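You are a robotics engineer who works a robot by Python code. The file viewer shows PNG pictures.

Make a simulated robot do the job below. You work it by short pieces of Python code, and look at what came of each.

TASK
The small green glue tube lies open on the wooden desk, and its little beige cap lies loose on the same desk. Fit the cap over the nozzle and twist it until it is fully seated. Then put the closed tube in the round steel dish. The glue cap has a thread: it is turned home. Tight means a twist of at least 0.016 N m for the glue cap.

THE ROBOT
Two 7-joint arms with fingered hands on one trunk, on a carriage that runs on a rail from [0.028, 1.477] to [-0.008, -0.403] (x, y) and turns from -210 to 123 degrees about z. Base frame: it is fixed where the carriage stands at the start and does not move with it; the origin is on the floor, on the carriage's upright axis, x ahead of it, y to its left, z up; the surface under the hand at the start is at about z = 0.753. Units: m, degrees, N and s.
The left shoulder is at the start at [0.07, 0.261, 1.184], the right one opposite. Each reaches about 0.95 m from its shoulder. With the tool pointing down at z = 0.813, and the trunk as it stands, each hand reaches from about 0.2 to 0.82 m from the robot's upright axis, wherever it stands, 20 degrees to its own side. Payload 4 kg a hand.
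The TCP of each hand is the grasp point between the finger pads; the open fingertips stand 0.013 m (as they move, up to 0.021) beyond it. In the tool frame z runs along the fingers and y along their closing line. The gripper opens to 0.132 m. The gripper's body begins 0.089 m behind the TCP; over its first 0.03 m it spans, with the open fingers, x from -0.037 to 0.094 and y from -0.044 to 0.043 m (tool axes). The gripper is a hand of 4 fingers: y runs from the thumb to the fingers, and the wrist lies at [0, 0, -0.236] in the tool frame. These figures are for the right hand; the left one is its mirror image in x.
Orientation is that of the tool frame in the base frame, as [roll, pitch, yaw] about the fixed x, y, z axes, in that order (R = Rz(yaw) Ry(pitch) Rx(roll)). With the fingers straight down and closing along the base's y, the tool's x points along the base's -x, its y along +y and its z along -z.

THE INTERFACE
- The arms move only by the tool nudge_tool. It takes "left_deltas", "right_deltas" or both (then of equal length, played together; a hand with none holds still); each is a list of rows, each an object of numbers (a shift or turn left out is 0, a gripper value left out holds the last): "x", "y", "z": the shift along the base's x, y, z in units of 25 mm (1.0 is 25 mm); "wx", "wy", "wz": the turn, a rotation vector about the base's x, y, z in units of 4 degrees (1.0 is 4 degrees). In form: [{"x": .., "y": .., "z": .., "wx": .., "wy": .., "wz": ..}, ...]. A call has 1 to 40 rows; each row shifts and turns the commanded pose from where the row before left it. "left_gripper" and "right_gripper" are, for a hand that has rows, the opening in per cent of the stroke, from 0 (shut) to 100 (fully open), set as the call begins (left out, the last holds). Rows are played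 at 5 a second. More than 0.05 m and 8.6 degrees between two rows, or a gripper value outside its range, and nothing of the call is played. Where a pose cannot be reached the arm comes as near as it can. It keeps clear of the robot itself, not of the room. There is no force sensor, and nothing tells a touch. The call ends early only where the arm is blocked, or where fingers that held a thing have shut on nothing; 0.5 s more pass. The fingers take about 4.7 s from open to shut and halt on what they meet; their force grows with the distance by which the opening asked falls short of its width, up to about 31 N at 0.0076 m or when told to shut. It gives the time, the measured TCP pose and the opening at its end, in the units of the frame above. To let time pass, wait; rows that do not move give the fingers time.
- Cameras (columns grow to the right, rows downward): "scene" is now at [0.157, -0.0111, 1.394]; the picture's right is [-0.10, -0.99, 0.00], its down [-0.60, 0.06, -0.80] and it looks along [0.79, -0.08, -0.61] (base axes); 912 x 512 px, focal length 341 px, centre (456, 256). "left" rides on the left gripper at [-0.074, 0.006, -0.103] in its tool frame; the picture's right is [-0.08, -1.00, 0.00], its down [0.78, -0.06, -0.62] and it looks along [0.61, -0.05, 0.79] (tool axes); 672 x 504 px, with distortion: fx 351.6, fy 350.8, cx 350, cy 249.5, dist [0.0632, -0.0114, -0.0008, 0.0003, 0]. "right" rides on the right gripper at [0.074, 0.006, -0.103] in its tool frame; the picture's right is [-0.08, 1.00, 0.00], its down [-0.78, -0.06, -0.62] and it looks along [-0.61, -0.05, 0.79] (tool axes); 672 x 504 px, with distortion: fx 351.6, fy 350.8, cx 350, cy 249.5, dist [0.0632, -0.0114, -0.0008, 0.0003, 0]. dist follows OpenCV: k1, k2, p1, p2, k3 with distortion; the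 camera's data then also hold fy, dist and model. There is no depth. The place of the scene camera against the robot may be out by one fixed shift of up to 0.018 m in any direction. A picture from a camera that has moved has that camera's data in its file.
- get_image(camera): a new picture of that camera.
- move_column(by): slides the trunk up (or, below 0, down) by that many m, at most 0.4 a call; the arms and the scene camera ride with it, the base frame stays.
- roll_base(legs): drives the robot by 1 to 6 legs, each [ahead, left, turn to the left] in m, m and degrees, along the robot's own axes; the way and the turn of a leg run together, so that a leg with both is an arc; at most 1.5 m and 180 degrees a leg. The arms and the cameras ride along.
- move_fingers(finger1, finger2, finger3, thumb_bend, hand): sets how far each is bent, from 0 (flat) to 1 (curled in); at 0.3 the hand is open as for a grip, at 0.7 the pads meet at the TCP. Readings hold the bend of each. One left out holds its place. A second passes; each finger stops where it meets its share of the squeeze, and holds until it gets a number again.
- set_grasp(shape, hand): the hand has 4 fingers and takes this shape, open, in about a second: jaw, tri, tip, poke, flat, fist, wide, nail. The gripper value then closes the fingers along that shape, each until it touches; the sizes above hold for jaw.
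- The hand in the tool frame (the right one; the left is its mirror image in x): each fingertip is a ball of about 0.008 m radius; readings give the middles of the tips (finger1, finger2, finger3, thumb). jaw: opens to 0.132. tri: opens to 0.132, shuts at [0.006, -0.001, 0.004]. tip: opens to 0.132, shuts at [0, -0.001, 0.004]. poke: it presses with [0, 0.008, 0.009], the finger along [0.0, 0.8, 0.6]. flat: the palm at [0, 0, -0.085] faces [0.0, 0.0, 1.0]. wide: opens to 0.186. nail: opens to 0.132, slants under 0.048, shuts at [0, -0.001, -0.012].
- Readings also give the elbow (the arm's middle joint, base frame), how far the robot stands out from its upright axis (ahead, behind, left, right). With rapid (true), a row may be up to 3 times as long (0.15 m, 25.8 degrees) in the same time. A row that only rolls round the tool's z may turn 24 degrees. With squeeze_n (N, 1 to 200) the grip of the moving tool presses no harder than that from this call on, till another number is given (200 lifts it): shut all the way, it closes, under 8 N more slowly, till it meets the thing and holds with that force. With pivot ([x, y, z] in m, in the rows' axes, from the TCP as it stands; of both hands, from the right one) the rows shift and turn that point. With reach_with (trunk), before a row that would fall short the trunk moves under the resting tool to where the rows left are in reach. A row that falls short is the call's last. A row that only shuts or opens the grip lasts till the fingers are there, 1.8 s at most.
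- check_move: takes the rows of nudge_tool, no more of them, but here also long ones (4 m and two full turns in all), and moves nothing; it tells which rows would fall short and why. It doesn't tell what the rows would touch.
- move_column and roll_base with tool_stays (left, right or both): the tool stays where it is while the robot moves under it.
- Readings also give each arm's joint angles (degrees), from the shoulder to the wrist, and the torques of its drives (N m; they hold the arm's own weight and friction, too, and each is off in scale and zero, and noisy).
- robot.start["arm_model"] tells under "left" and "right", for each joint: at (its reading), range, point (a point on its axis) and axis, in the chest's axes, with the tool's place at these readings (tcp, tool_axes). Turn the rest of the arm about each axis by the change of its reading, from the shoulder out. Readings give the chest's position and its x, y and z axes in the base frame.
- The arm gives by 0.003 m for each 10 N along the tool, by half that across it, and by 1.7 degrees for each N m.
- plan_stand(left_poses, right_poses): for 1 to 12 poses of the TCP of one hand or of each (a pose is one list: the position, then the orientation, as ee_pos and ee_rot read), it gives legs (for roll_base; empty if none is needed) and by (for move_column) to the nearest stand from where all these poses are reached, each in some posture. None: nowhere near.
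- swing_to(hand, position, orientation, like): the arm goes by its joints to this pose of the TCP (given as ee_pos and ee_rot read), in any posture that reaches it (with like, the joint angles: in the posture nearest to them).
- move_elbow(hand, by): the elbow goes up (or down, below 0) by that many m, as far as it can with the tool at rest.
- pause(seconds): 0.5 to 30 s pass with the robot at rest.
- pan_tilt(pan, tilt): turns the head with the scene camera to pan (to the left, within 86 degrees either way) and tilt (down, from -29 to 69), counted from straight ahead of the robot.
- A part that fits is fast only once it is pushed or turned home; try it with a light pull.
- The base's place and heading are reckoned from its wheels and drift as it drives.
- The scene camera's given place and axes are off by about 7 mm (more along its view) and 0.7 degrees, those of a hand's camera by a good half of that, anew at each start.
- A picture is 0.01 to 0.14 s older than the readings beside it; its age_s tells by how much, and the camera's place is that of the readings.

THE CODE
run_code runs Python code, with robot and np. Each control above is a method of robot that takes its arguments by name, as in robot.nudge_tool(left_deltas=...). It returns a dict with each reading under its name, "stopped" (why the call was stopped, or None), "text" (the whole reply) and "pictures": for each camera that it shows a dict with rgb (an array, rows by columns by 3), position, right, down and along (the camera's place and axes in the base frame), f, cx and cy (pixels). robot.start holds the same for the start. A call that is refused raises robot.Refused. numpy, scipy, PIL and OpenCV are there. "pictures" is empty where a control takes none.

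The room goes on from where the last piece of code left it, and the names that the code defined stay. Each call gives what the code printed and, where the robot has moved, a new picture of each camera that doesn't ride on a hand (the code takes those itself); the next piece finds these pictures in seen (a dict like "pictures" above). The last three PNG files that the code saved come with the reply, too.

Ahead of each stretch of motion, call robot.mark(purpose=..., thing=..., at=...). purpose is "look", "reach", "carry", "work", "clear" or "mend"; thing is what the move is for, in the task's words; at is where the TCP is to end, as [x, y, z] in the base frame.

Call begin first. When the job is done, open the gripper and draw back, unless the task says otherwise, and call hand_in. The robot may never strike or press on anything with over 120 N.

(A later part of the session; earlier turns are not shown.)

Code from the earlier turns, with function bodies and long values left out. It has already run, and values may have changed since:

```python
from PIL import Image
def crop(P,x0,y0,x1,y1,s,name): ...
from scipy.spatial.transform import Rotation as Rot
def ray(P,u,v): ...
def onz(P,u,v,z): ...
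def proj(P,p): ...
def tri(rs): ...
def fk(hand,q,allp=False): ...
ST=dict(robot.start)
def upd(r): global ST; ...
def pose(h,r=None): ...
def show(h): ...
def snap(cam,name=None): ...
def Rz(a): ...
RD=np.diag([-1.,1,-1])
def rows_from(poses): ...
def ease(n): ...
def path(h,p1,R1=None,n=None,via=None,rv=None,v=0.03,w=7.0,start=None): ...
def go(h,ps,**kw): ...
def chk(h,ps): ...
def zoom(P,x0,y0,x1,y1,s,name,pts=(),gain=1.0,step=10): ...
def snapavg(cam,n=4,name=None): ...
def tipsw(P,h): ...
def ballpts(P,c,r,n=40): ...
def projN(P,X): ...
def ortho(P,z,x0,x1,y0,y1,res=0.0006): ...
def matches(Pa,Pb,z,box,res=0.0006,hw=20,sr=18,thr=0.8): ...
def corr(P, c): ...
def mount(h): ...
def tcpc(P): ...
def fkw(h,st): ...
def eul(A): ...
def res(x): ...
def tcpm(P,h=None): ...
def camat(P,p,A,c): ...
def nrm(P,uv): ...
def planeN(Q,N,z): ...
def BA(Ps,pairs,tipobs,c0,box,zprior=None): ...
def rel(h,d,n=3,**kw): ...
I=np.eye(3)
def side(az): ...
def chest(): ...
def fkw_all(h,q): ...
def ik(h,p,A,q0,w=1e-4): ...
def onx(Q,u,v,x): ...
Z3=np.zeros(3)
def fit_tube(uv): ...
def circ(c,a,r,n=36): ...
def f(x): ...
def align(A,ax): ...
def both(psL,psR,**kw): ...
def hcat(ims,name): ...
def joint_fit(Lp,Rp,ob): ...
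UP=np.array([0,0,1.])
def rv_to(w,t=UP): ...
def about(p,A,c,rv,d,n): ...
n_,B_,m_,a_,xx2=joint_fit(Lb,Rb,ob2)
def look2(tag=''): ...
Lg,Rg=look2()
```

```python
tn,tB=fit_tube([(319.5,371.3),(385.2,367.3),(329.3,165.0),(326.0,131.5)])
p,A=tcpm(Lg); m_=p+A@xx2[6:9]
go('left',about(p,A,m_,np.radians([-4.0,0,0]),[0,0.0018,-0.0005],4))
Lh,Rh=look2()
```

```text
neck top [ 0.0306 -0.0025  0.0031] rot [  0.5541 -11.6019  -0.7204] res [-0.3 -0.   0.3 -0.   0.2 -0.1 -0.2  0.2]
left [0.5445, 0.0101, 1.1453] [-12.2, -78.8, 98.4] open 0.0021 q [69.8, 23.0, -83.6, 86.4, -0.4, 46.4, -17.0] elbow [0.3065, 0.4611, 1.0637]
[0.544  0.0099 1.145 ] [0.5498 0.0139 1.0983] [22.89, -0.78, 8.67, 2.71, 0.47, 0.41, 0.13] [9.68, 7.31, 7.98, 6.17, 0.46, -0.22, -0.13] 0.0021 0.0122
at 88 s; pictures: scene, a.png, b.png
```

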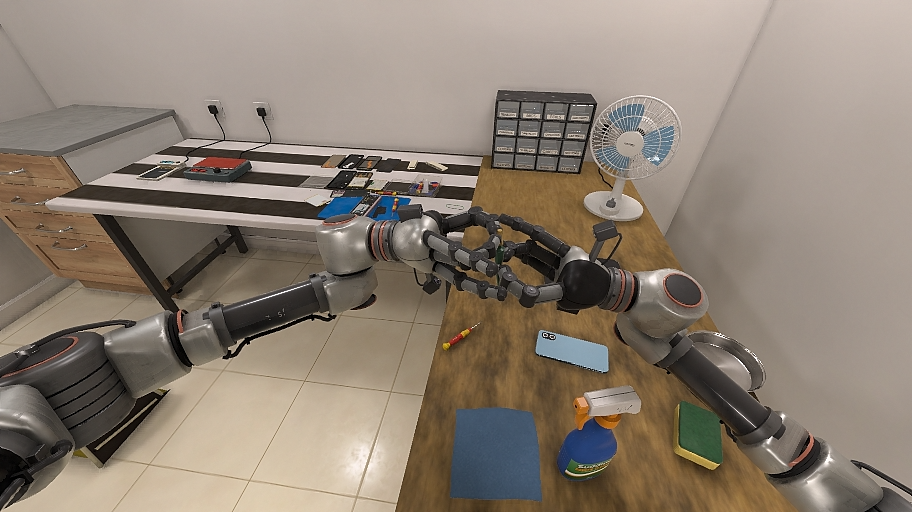

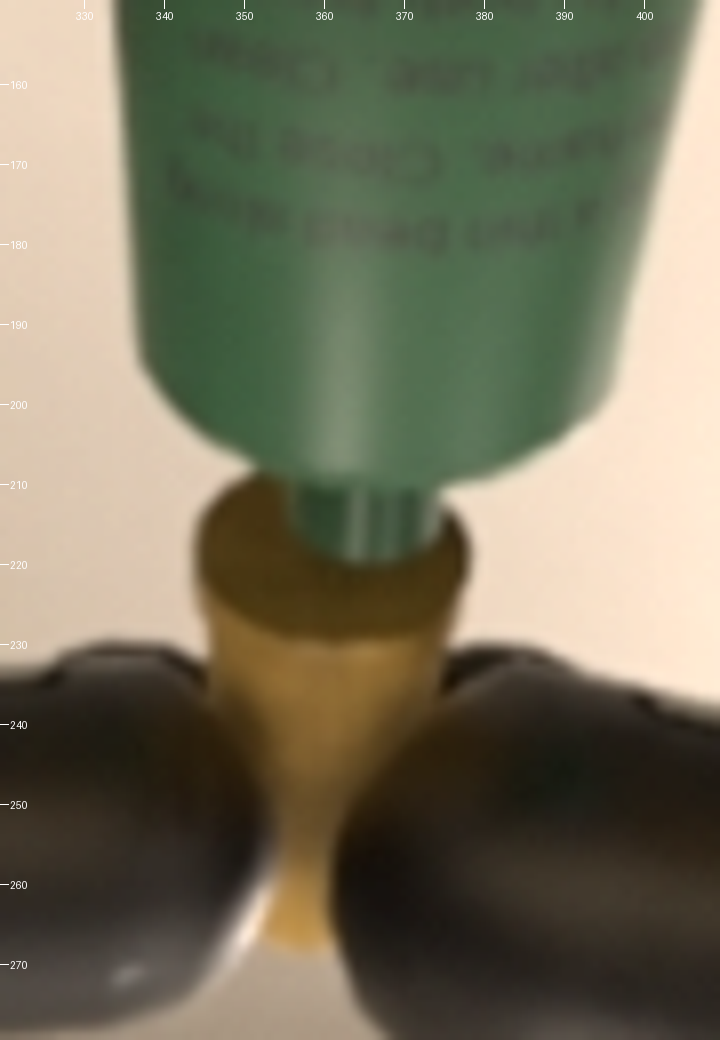

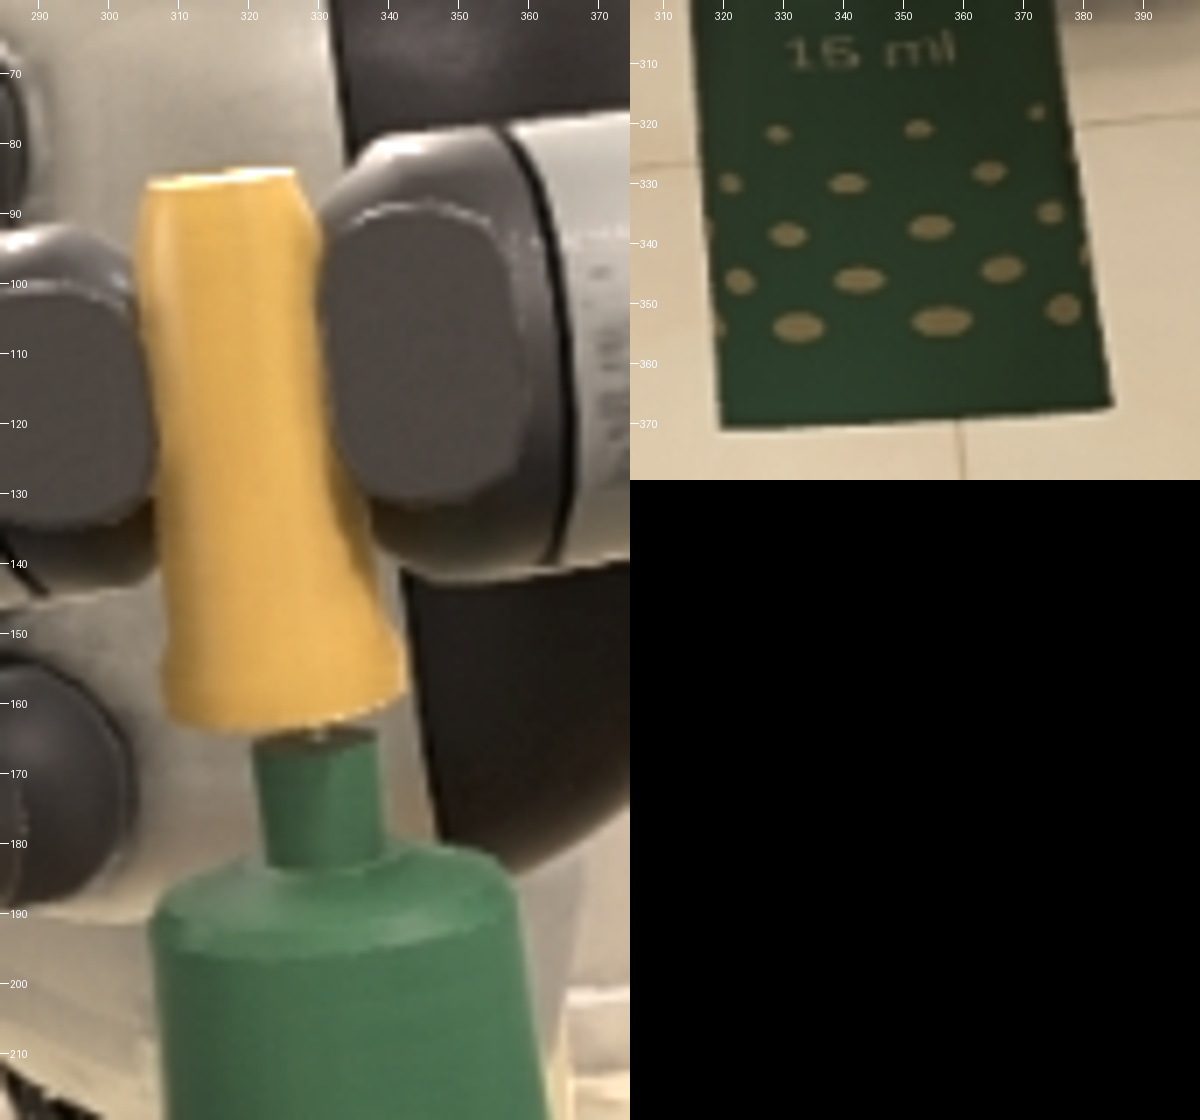

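```python
rel('left',[0.00125,-0.0003,-0.0004],n=2)
Li,Ri=look2()
```

```text
left [0.545, 0.0096, 1.1452] [-12.3, -78.8, 98.5] open 0.0021 q [69.9, 22.8, -83.6, 85.9, -0.4, 46.7, -17.0] elbow [0.3086, 0.4592, 1.0639]
[0.5454 0.0099 1.1452] [0.5499 0.0138 1.0982] [23.47, 0.39, 8.76, 2.86, 0.42, 0.32, 0.1] [9.37, 7.1, 8.17, 5.59, 0.42, -0.14, -0.09] 0.0021 0.0122
at 89 s; pictures: scene, a.png, b.png
```

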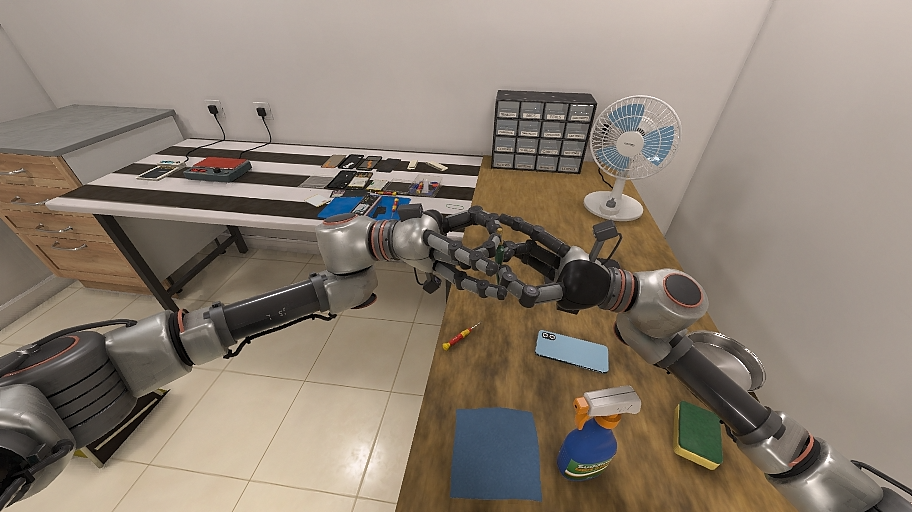

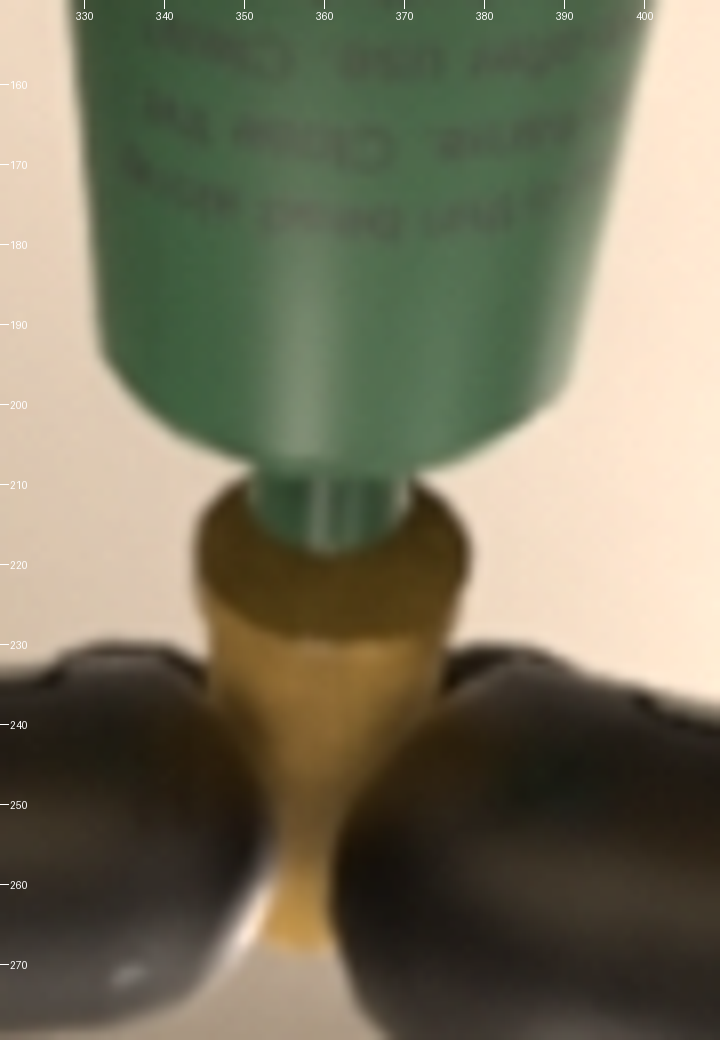

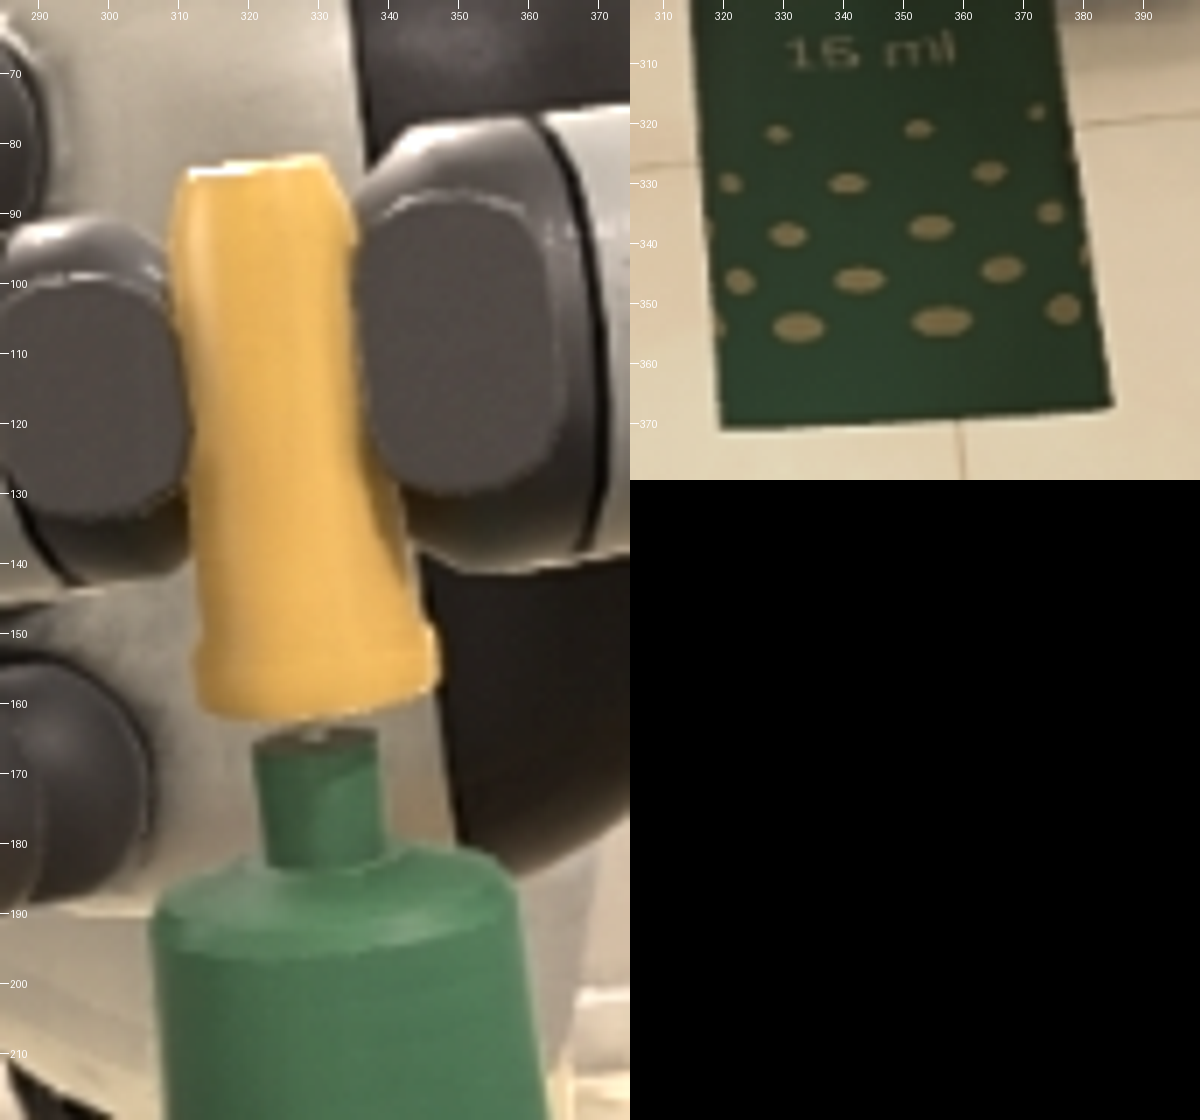

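```python
go('left',[(np.array(d)*1e-3,I) for d in ([0,0,0],[-0.1,-0.4,-0.6],[-0.15,-0.5,-1.5],[-0.15,-0.55,-2.5],[-0.15,-0.6,-3.5],[-0.15,-0.65,-4.4])])
Lj,Rj=look2()
```

```text
left [0.546, 0.0074, 1.1418] [-12.3, -78.8, 98.5] open 0.0015 q [69.6, 22.6, -83.7, 85.7, -0.5, 46.7, -17.3] elbow [0.3072, 0.459, 1.063]
[0.546  0.0086 1.1419] [0.5499 0.0137 1.0979] [21.87, 0.81, 7.99, 2.29, 0.1, 0.11, 0.09] [9.98, 6.96, 9.07, 6.78, 0.77, -0.21, -0.16] 0.0015 0.0123
at 90 s; pictures: scene, a.png, b.png
```

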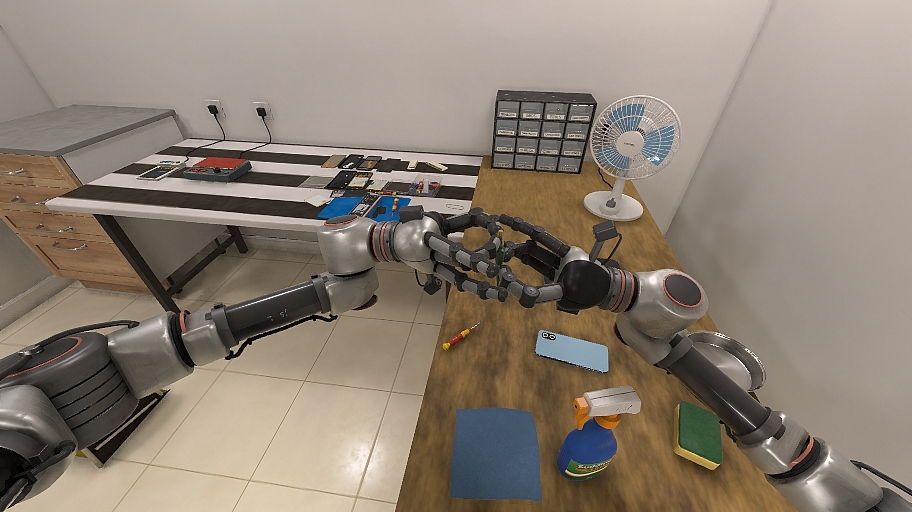

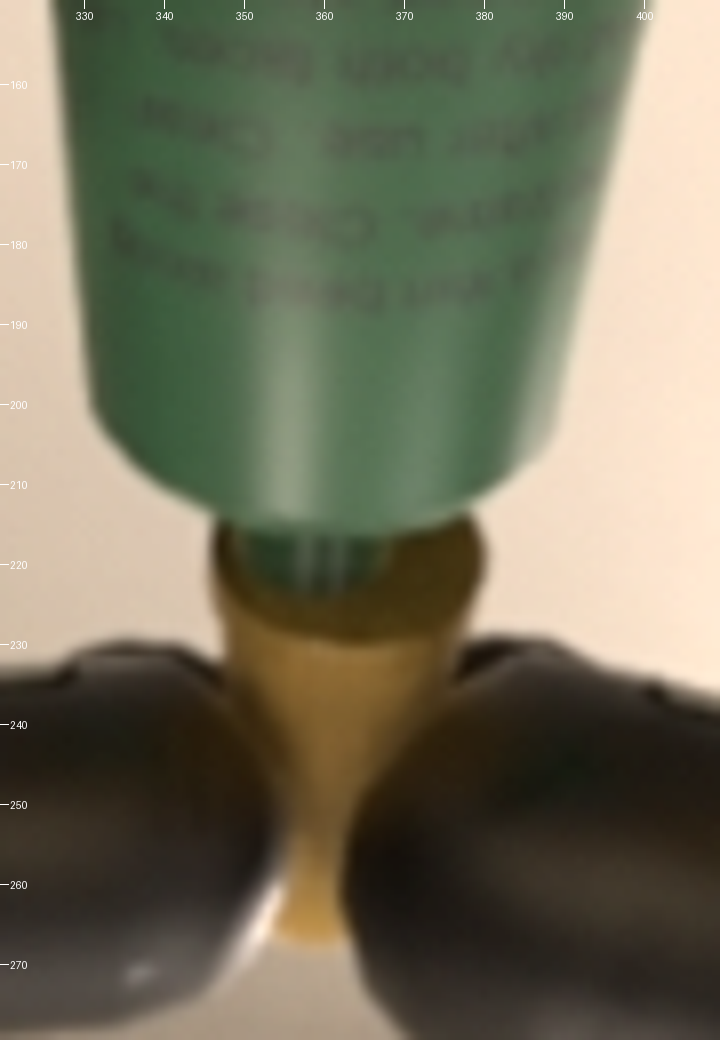

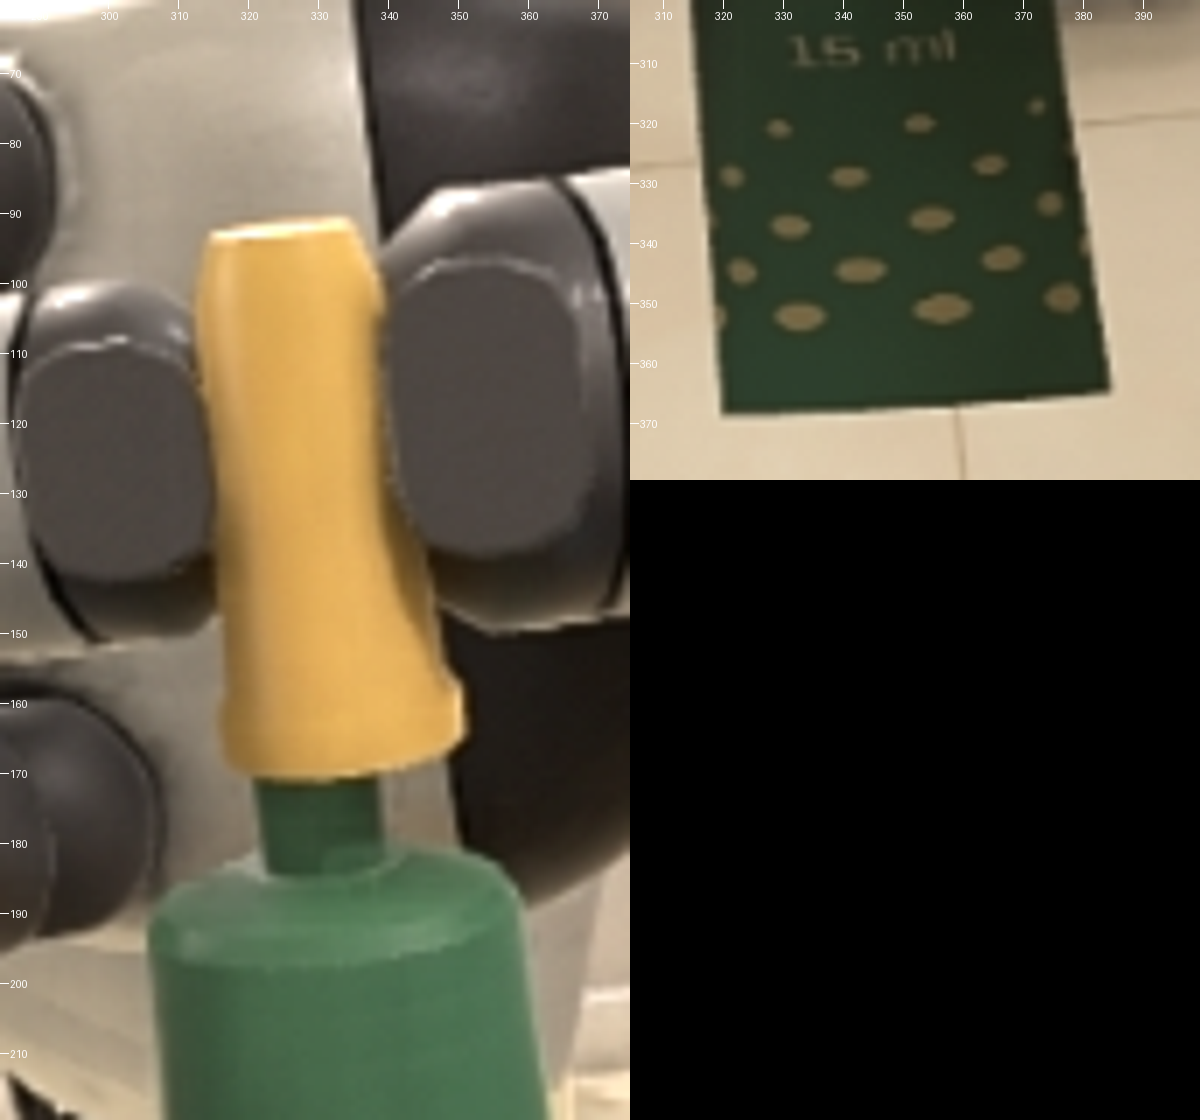

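```python
go('left',[(np.array(d)*1e-3,I) for d in ([0,0,0],[-0.3,0,0.8],[-0.8,0,1.2],[-1.3,0,1.2],[-1.7,0,1.2])])
Lk,Rk=look2()
```

```text
left [0.5448, 0.006, 1.1425] [-12.4, -78.8, 98.6] open 0.0013 q [69.5, 22.7, -83.6, 86.1, -0.6, 46.4, -17.3] elbow [0.3077, 0.4566, 1.065]
[0.5444 0.0072 1.1422] [0.5497 0.0138 1.0977] [21.46, -0.25, 7.86, 2.98, -0.06, 0.22, 0.12] [10.02, 6.71, 9.61, 6.23, 0.82, -0.34, -0.08] 0.0013 0.0124
at 91 s; pictures: scene, a.png, b.png
```

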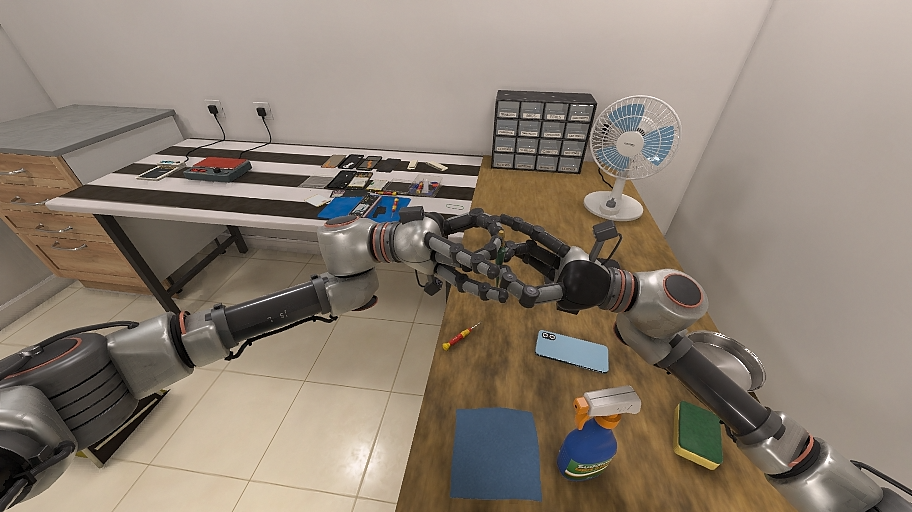

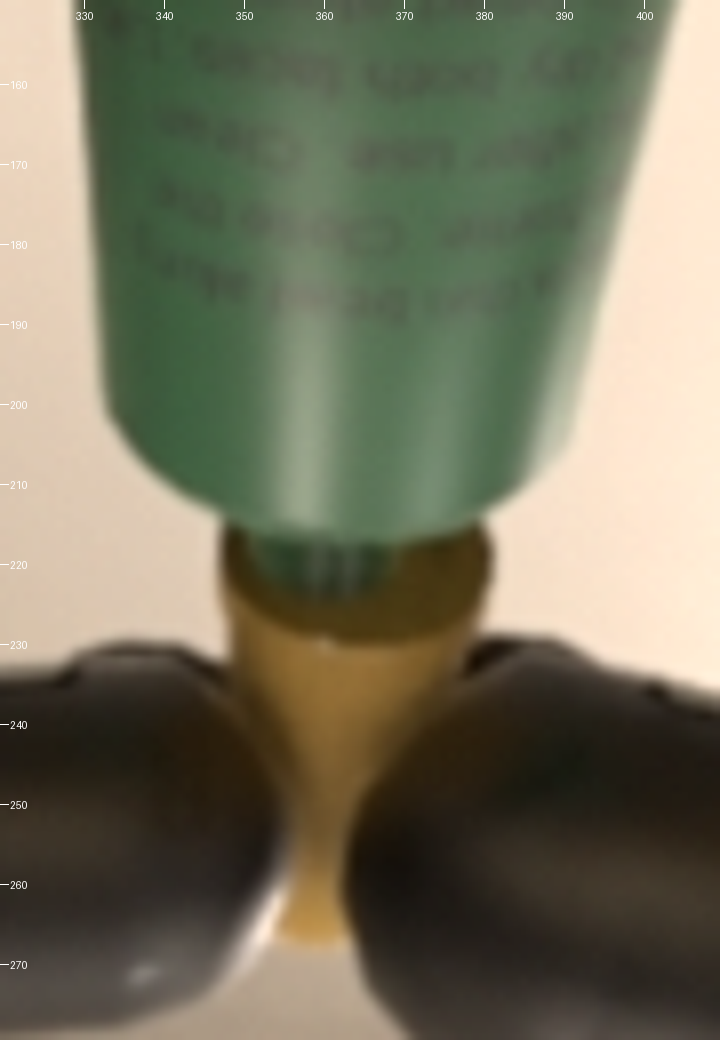

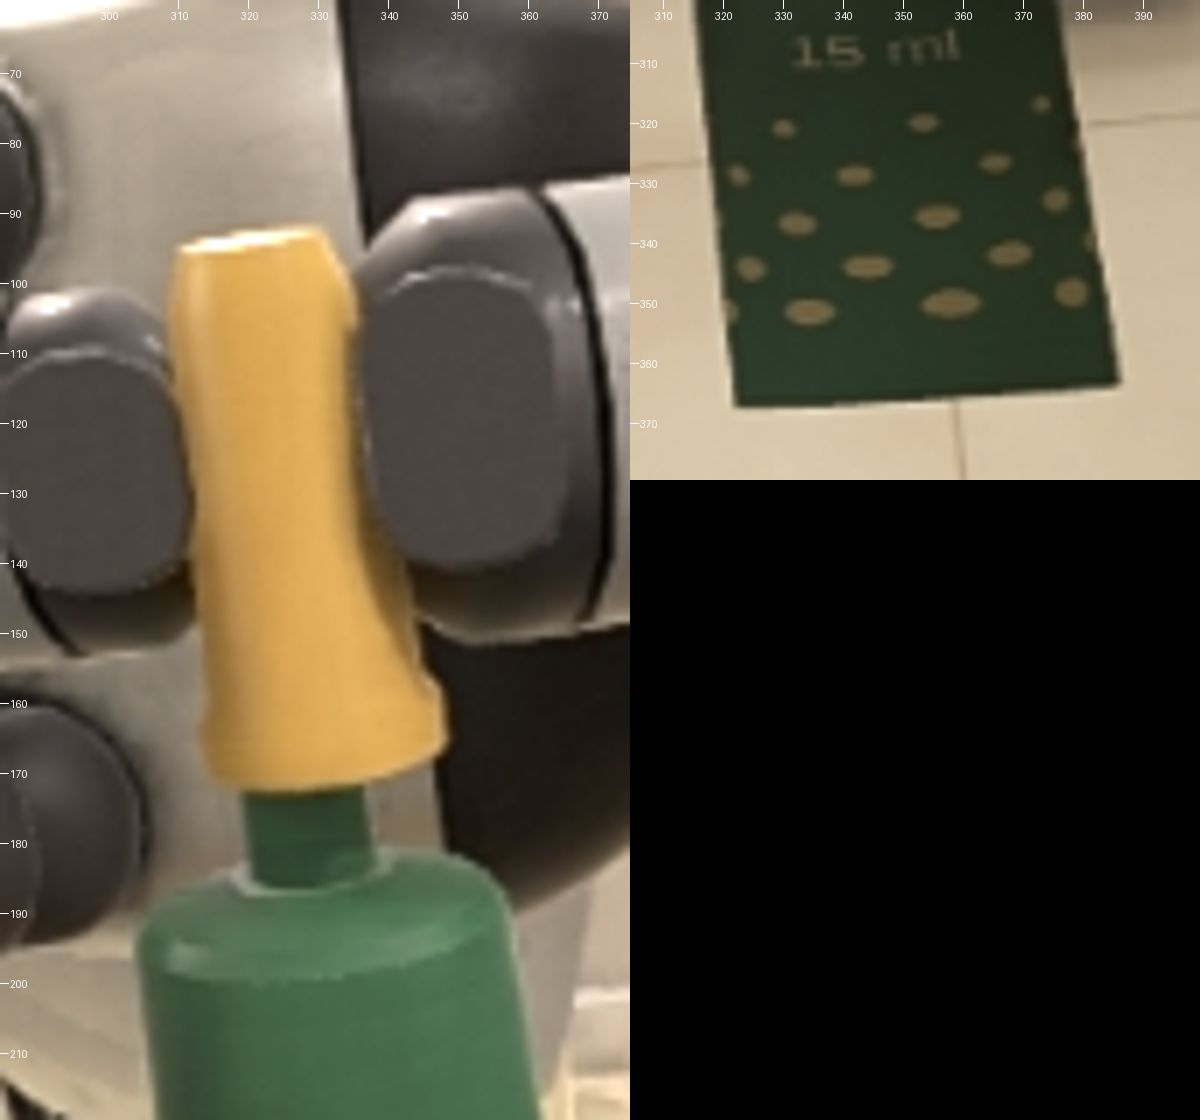

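```python
def mm(h,*ds,**kw): return go(h,[(Z3,I)]+[(np.array(d,float)*1e-3,I) for d in ds],**kw)
def look1():
    Lp=snapavg('left'); Rp=snapavg('right')
    hcat([zoom(Lp,335,190,390,240,14,None,gain=2.0,step=5),zoom(Rp,303,145,358,195,14,None,gain=1.4,step=5)],'a.png')
    print(tcpm(Lp)[0],tcpm(Rp)[0],ST['left_joint torques'],ST['right_joint torques'],ST['left_opening'],ST['right_opening'],ST['t'])
    return Lp,Rp
mm('left',[0,0,0.8],[-0.2,0.3,1.6],[-0.4,0.6,1.9])
Ll,Rl=look1()
```

```text
left [0.5436, 0.0069, 1.1438] [-12.3, -78.8, 98.5] open 0.0013 q [69.7, 23.0, -83.5, 86.3, -0.6, 46.4, -17.1] elbow [0.3066, 0.4598, 1.0651]
[0.5442 0.0094 1.1439] [0.5499 0.0127 1.0986] [23.49, 0.2, 9.02, 2.98, 0.54, 0.4, 0.08] [9.23, 7.47, 8.32, 5.9, 0.52, -0.14, -0.11] 0.0013 0.0124 92.0
at 92 s; pictures: scene, a.png
```

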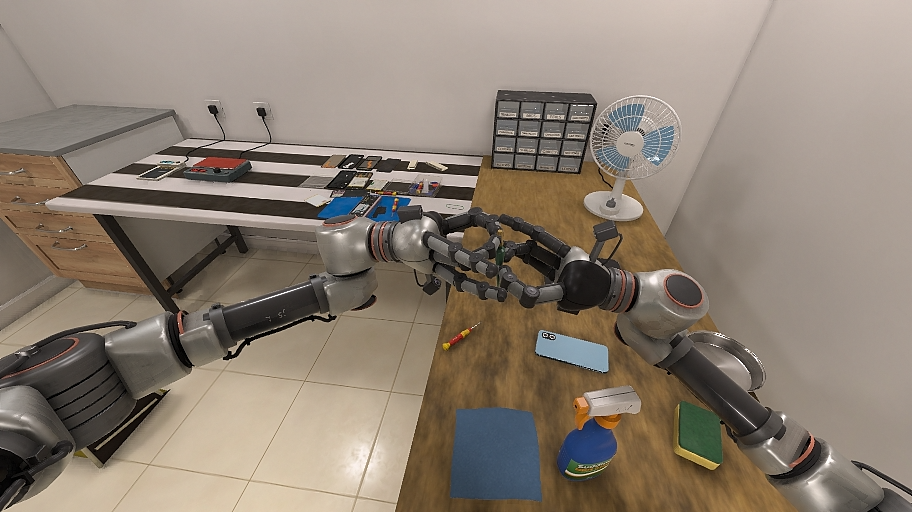

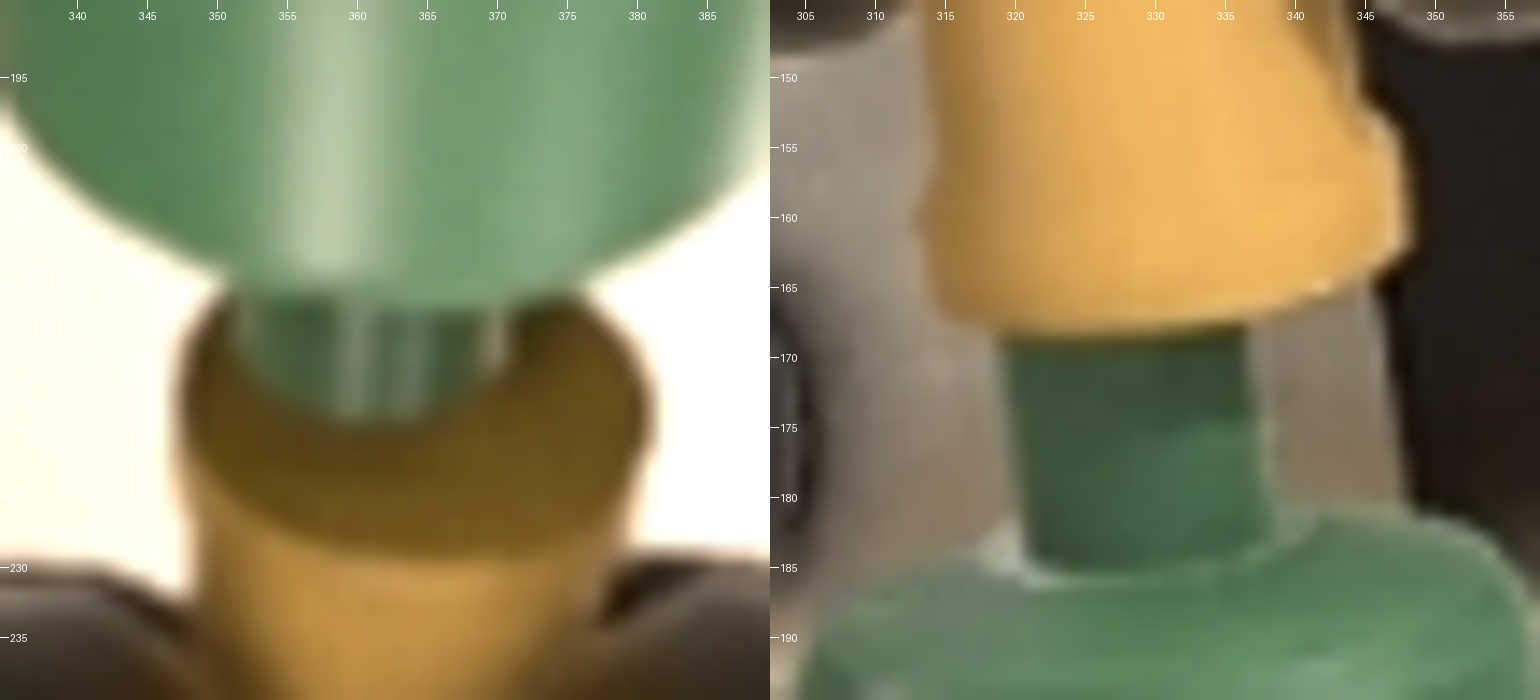

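```python
mm('left',[-0.5,-0.85,0.1],[-1.0,-1.7,0.1])
Lm,Rm=look1()
```

```text
left [0.5431, 0.0062, 1.1457] [-12.4, -78.8, 98.6] open 0.0015 q [69.7, 22.8, -83.5, 86.6, -0.6, 46.0, -17.0] elbow [0.307, 0.4583, 1.0643]
[0.5427 0.0072 1.1456] [0.5501 0.0126 1.0983] [23.28, -0.33, 9.04, 2.94, 0.4, 0.25, 0.1] [8.98, 7.68, 8.06, 5.75, 0.49, -0.18, -0.01] 0.0015 0.0124 92.7
at 93 s; pictures: scene, a.png
```

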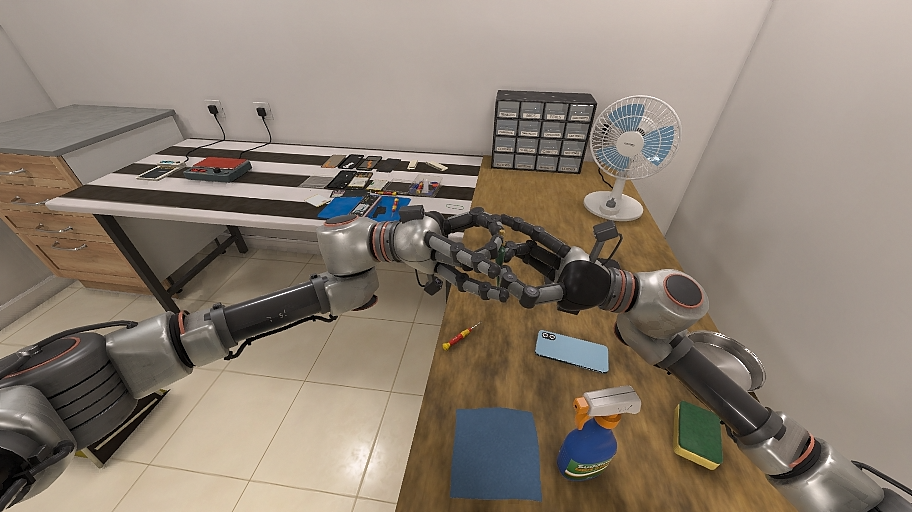

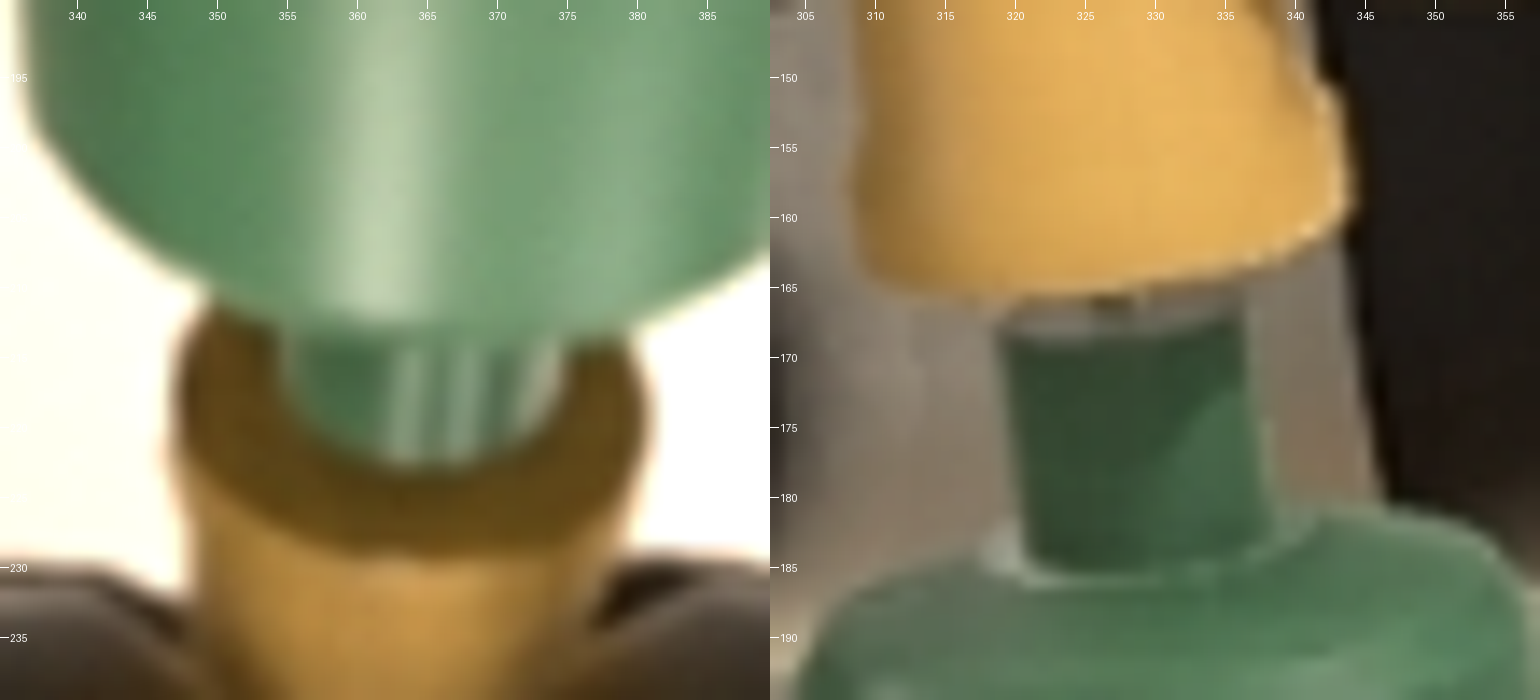

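```python
mm('left',*[[0.7,0.7-0.02*k,-0.4*k] for k in range(1,11)])
Ln,Rn=look1()
```

```text
left [0.5432, 0.007, 1.1399] [-12.3, -78.8, 98.5] open 0.002 q [69.2, 22.8, -83.6, 86.2, -0.8, 46.5, -17.4] elbow [0.3076, 0.4635, 1.0602]
[0.5433 0.0078 1.1392] [0.5501 0.0127 1.0983] [22.49, -0.76, 9.17, 2.83, 0.34, 0.2, 0.07] [9.11, 6.68, 8.45, 5.62, 0.59, -0.05, -0.19] 0.002 0.0124 94.9
at 95 s; pictures: scene, a.png
```

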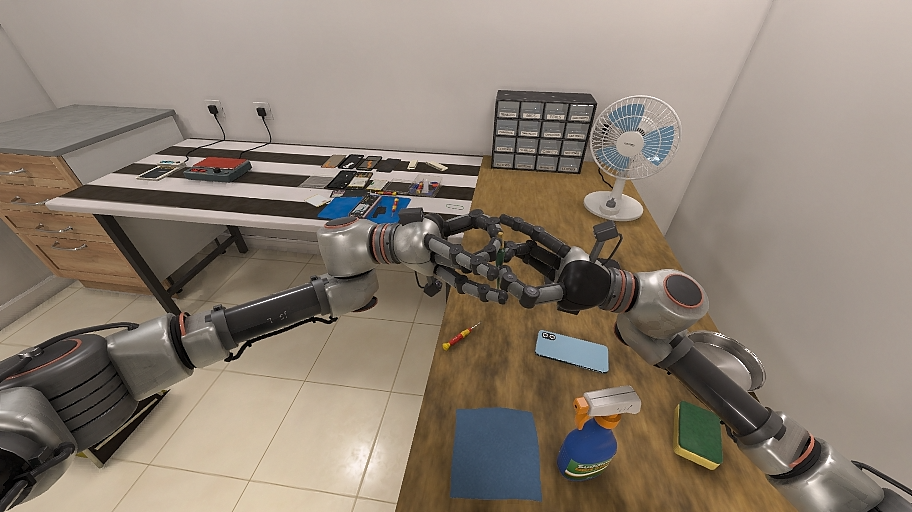

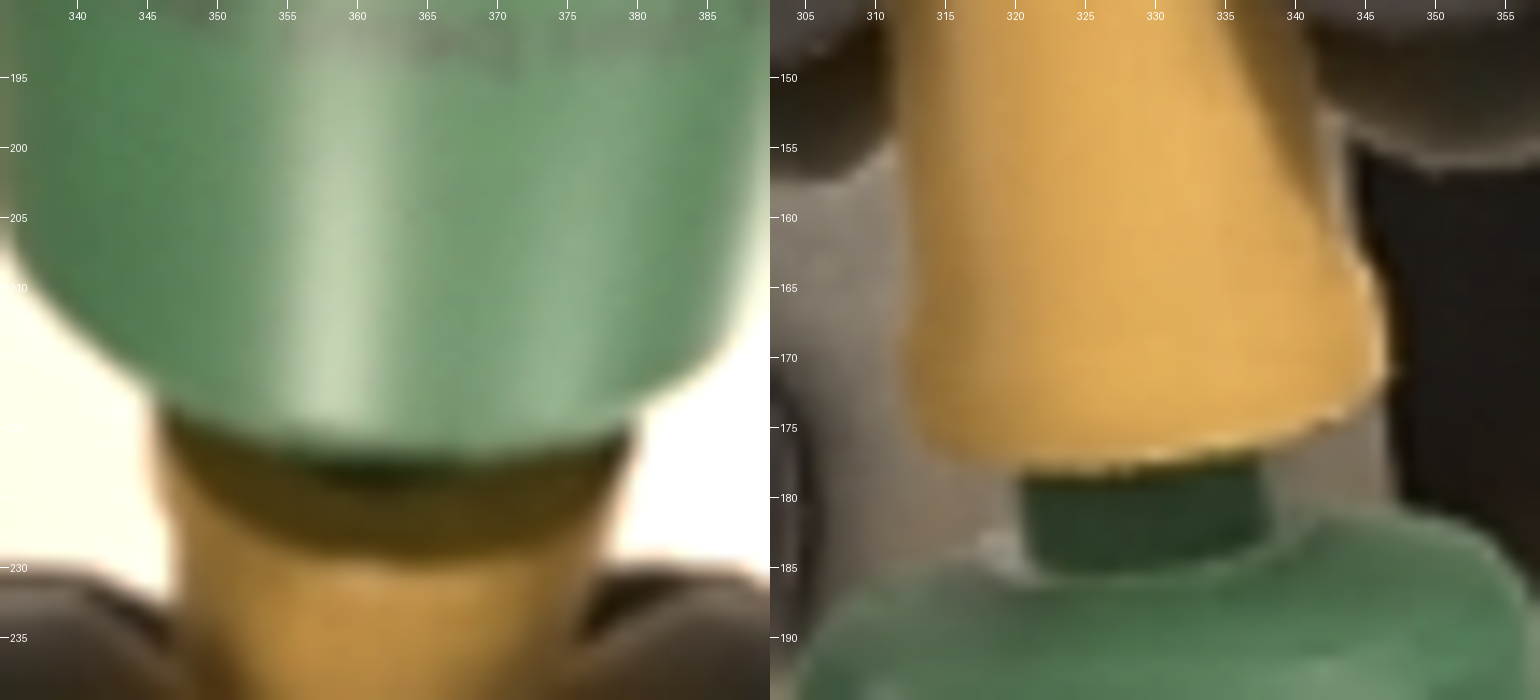

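```python
p,A=tcpm(Ln); m_=p+A@np.array([-0.0134,-0.0022,-0.0078]); axw=np.array([0,0.035,1.]); axw/=np.linalg.norm(axw)
robot.mark(purpose='work',thing='twist the glue cap on',at=[float(v) for v in p-[0,0,0.0015]])
ps=about(p,A,m_,-axw*np.radians(20),-axw*0.0016,7)
t=robot.check_move(left_deltas=rows_from(ps))['text']; print(t)
if t.startswith('every'):
    go('left',ps)
    Lo,Ro=look1()
    Image.fromarray(Ro['rgb']).save('r.png'); Image.fromarray(Lo['rgb']).save('l.png')
```

```text
every row is in reach
left fingertips at the last pose, as now bent (base frame): [[0.466, 0.037, 1.112], [0.54, 0.022, 1.136], [0.461, 0.053, 1.156], [0.558, 0.015, 1.137]]
left [0.5413, 0.0084, 1.139] [-15.9, -78.7, 82.1] open 0.0023 q [75.0, 11.5, -89.4, 62.9, 1.2, 77.3, -14.8] elbow [0.3462, 0.3959, 1.089]
[0.5419 0.0089 1.1388] [0.5504 0.0124 1.0978] [24.41, -1.37, 7.69, 2.16, 0.59, 0.43, 0.13] [9.43, 6.84, 8.7, 6.14, 0.6, -0.25, -0.12] 0.0023 0.0124 96.5
at 97 s; pictures: scene, a.png, r.png, l.png
```

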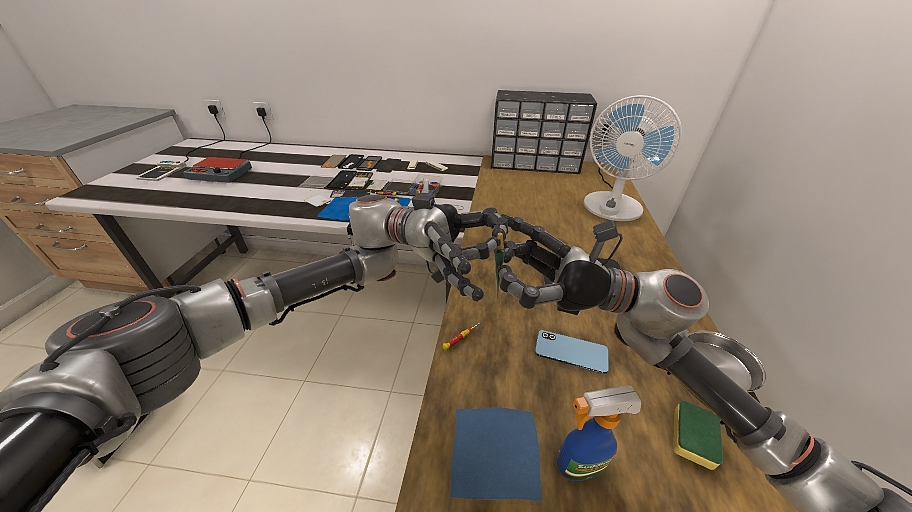

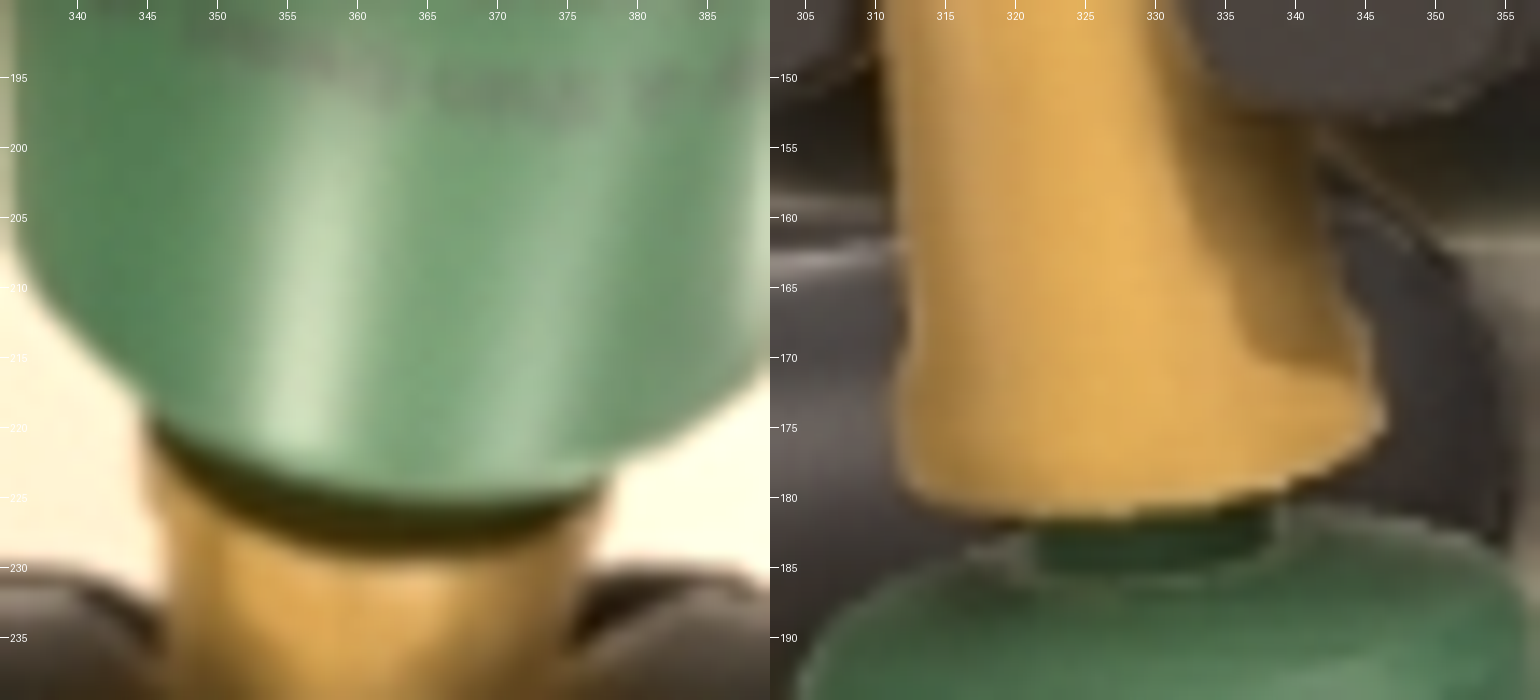

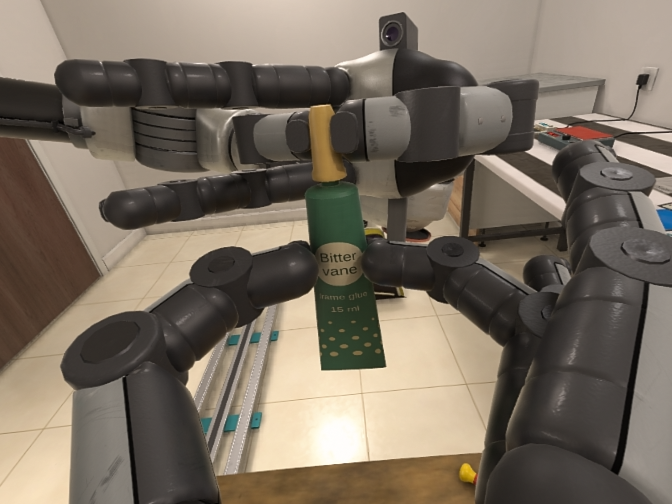

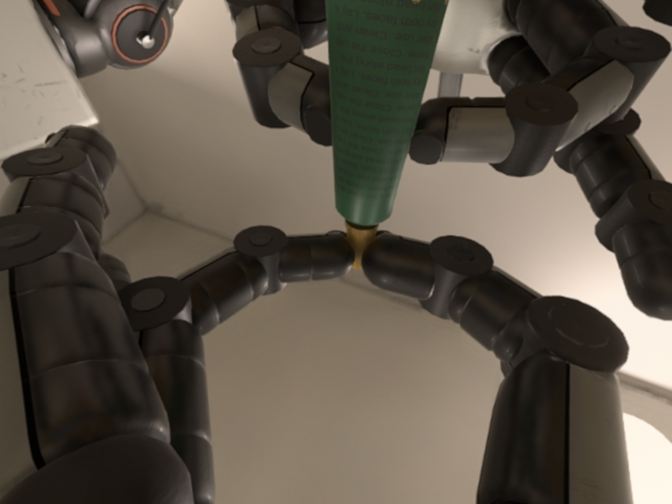

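```python
hcat([zoom(Ro,285,90,375,220,7,None,gain=1.4),zoom(Ro,305,330,400,380,7,None,gain=0.9)],'b.png')
def down(az,axw):
    return Rot.from_rotvec(rv_to(UP,axw)).as_matrix()@Rz(az)@RD
p,A=tcpm(Lo)
A1=Rot.from_rotvec(A[:,1]*np.radians(-50)).as_matrix()@A; print(A1[:,2])
ps1=path('left',[0.55,0.075,1.185],A1,via=[p-A[:,2]*0.05],start=(p,A),n=10)
for az in (200,215,230):
    A2=down(az,axw)
    ps2=path('left',[0.548,0.014,1.18],A2,via=[[0.548,0.04,1.195]],start=ps1[-1],w=8)
    print(az,len(ps2),np.degrees(Rot.from_matrix(A2@A1.T).as_rotvec())); chk('left',ps1+ps2[1:])
    q=np.array(ST['left_joint angles'])
    for pp,AA in (ps1+ps2)[::2]+[ps2[-1]]: q,e=ik('left',pp,AA,q)
    print(q.round(0),e,fkw_all('left',q)[2][3])
```

```text
[-0.278  -0.7249 -0.6303]
200 23 [ 43.0037  48.4158 122.8827]
every row is in reach
left fingertips at the last pose, as now bent (base frame): [[0.555, -0.07, 1.182], [0.551, 0.008, 1.191], [0.601, -0.063, 1.186], [0.544, 0.026, 1.191]]
[ 141.  -16. -146.   61.   -8.   78.  134.] 6.365230008899038e-07 [0.2705 0.2119 1.4456]
215 25 [ 39.0183  56.9693 135.8692]
every row is in reach
left fingertips at the last pose, as now bent (base frame): [[0.576, -0.066, 1.182], [0.552, 0.009, 1.191], [0.619, -0.047, 1.185], [0.541, 0.025, 1.191]]
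[ 142.  -16. -147.   61.   -7.   78.  148.] 7.730909571248423e-07 [0.2692 0.2099 1.4465]
230 27 [ 33.9683  65.8006 148.5732]
every row is in reach
left fingertips at the last pose, as now bent (base frame): [[0.596, -0.056, 1.181], [0.554, 0.01, 1.191], [0.633, -0.026, 1.184], [0.539, 0.023, 1.191]]
[ 142.  -16. -147.   61.   -7.   78.  163.] 7.629103602541247e-07 [0.2692 0.2099 1.4465]
at 97 s; pictures: scene, b.png
```

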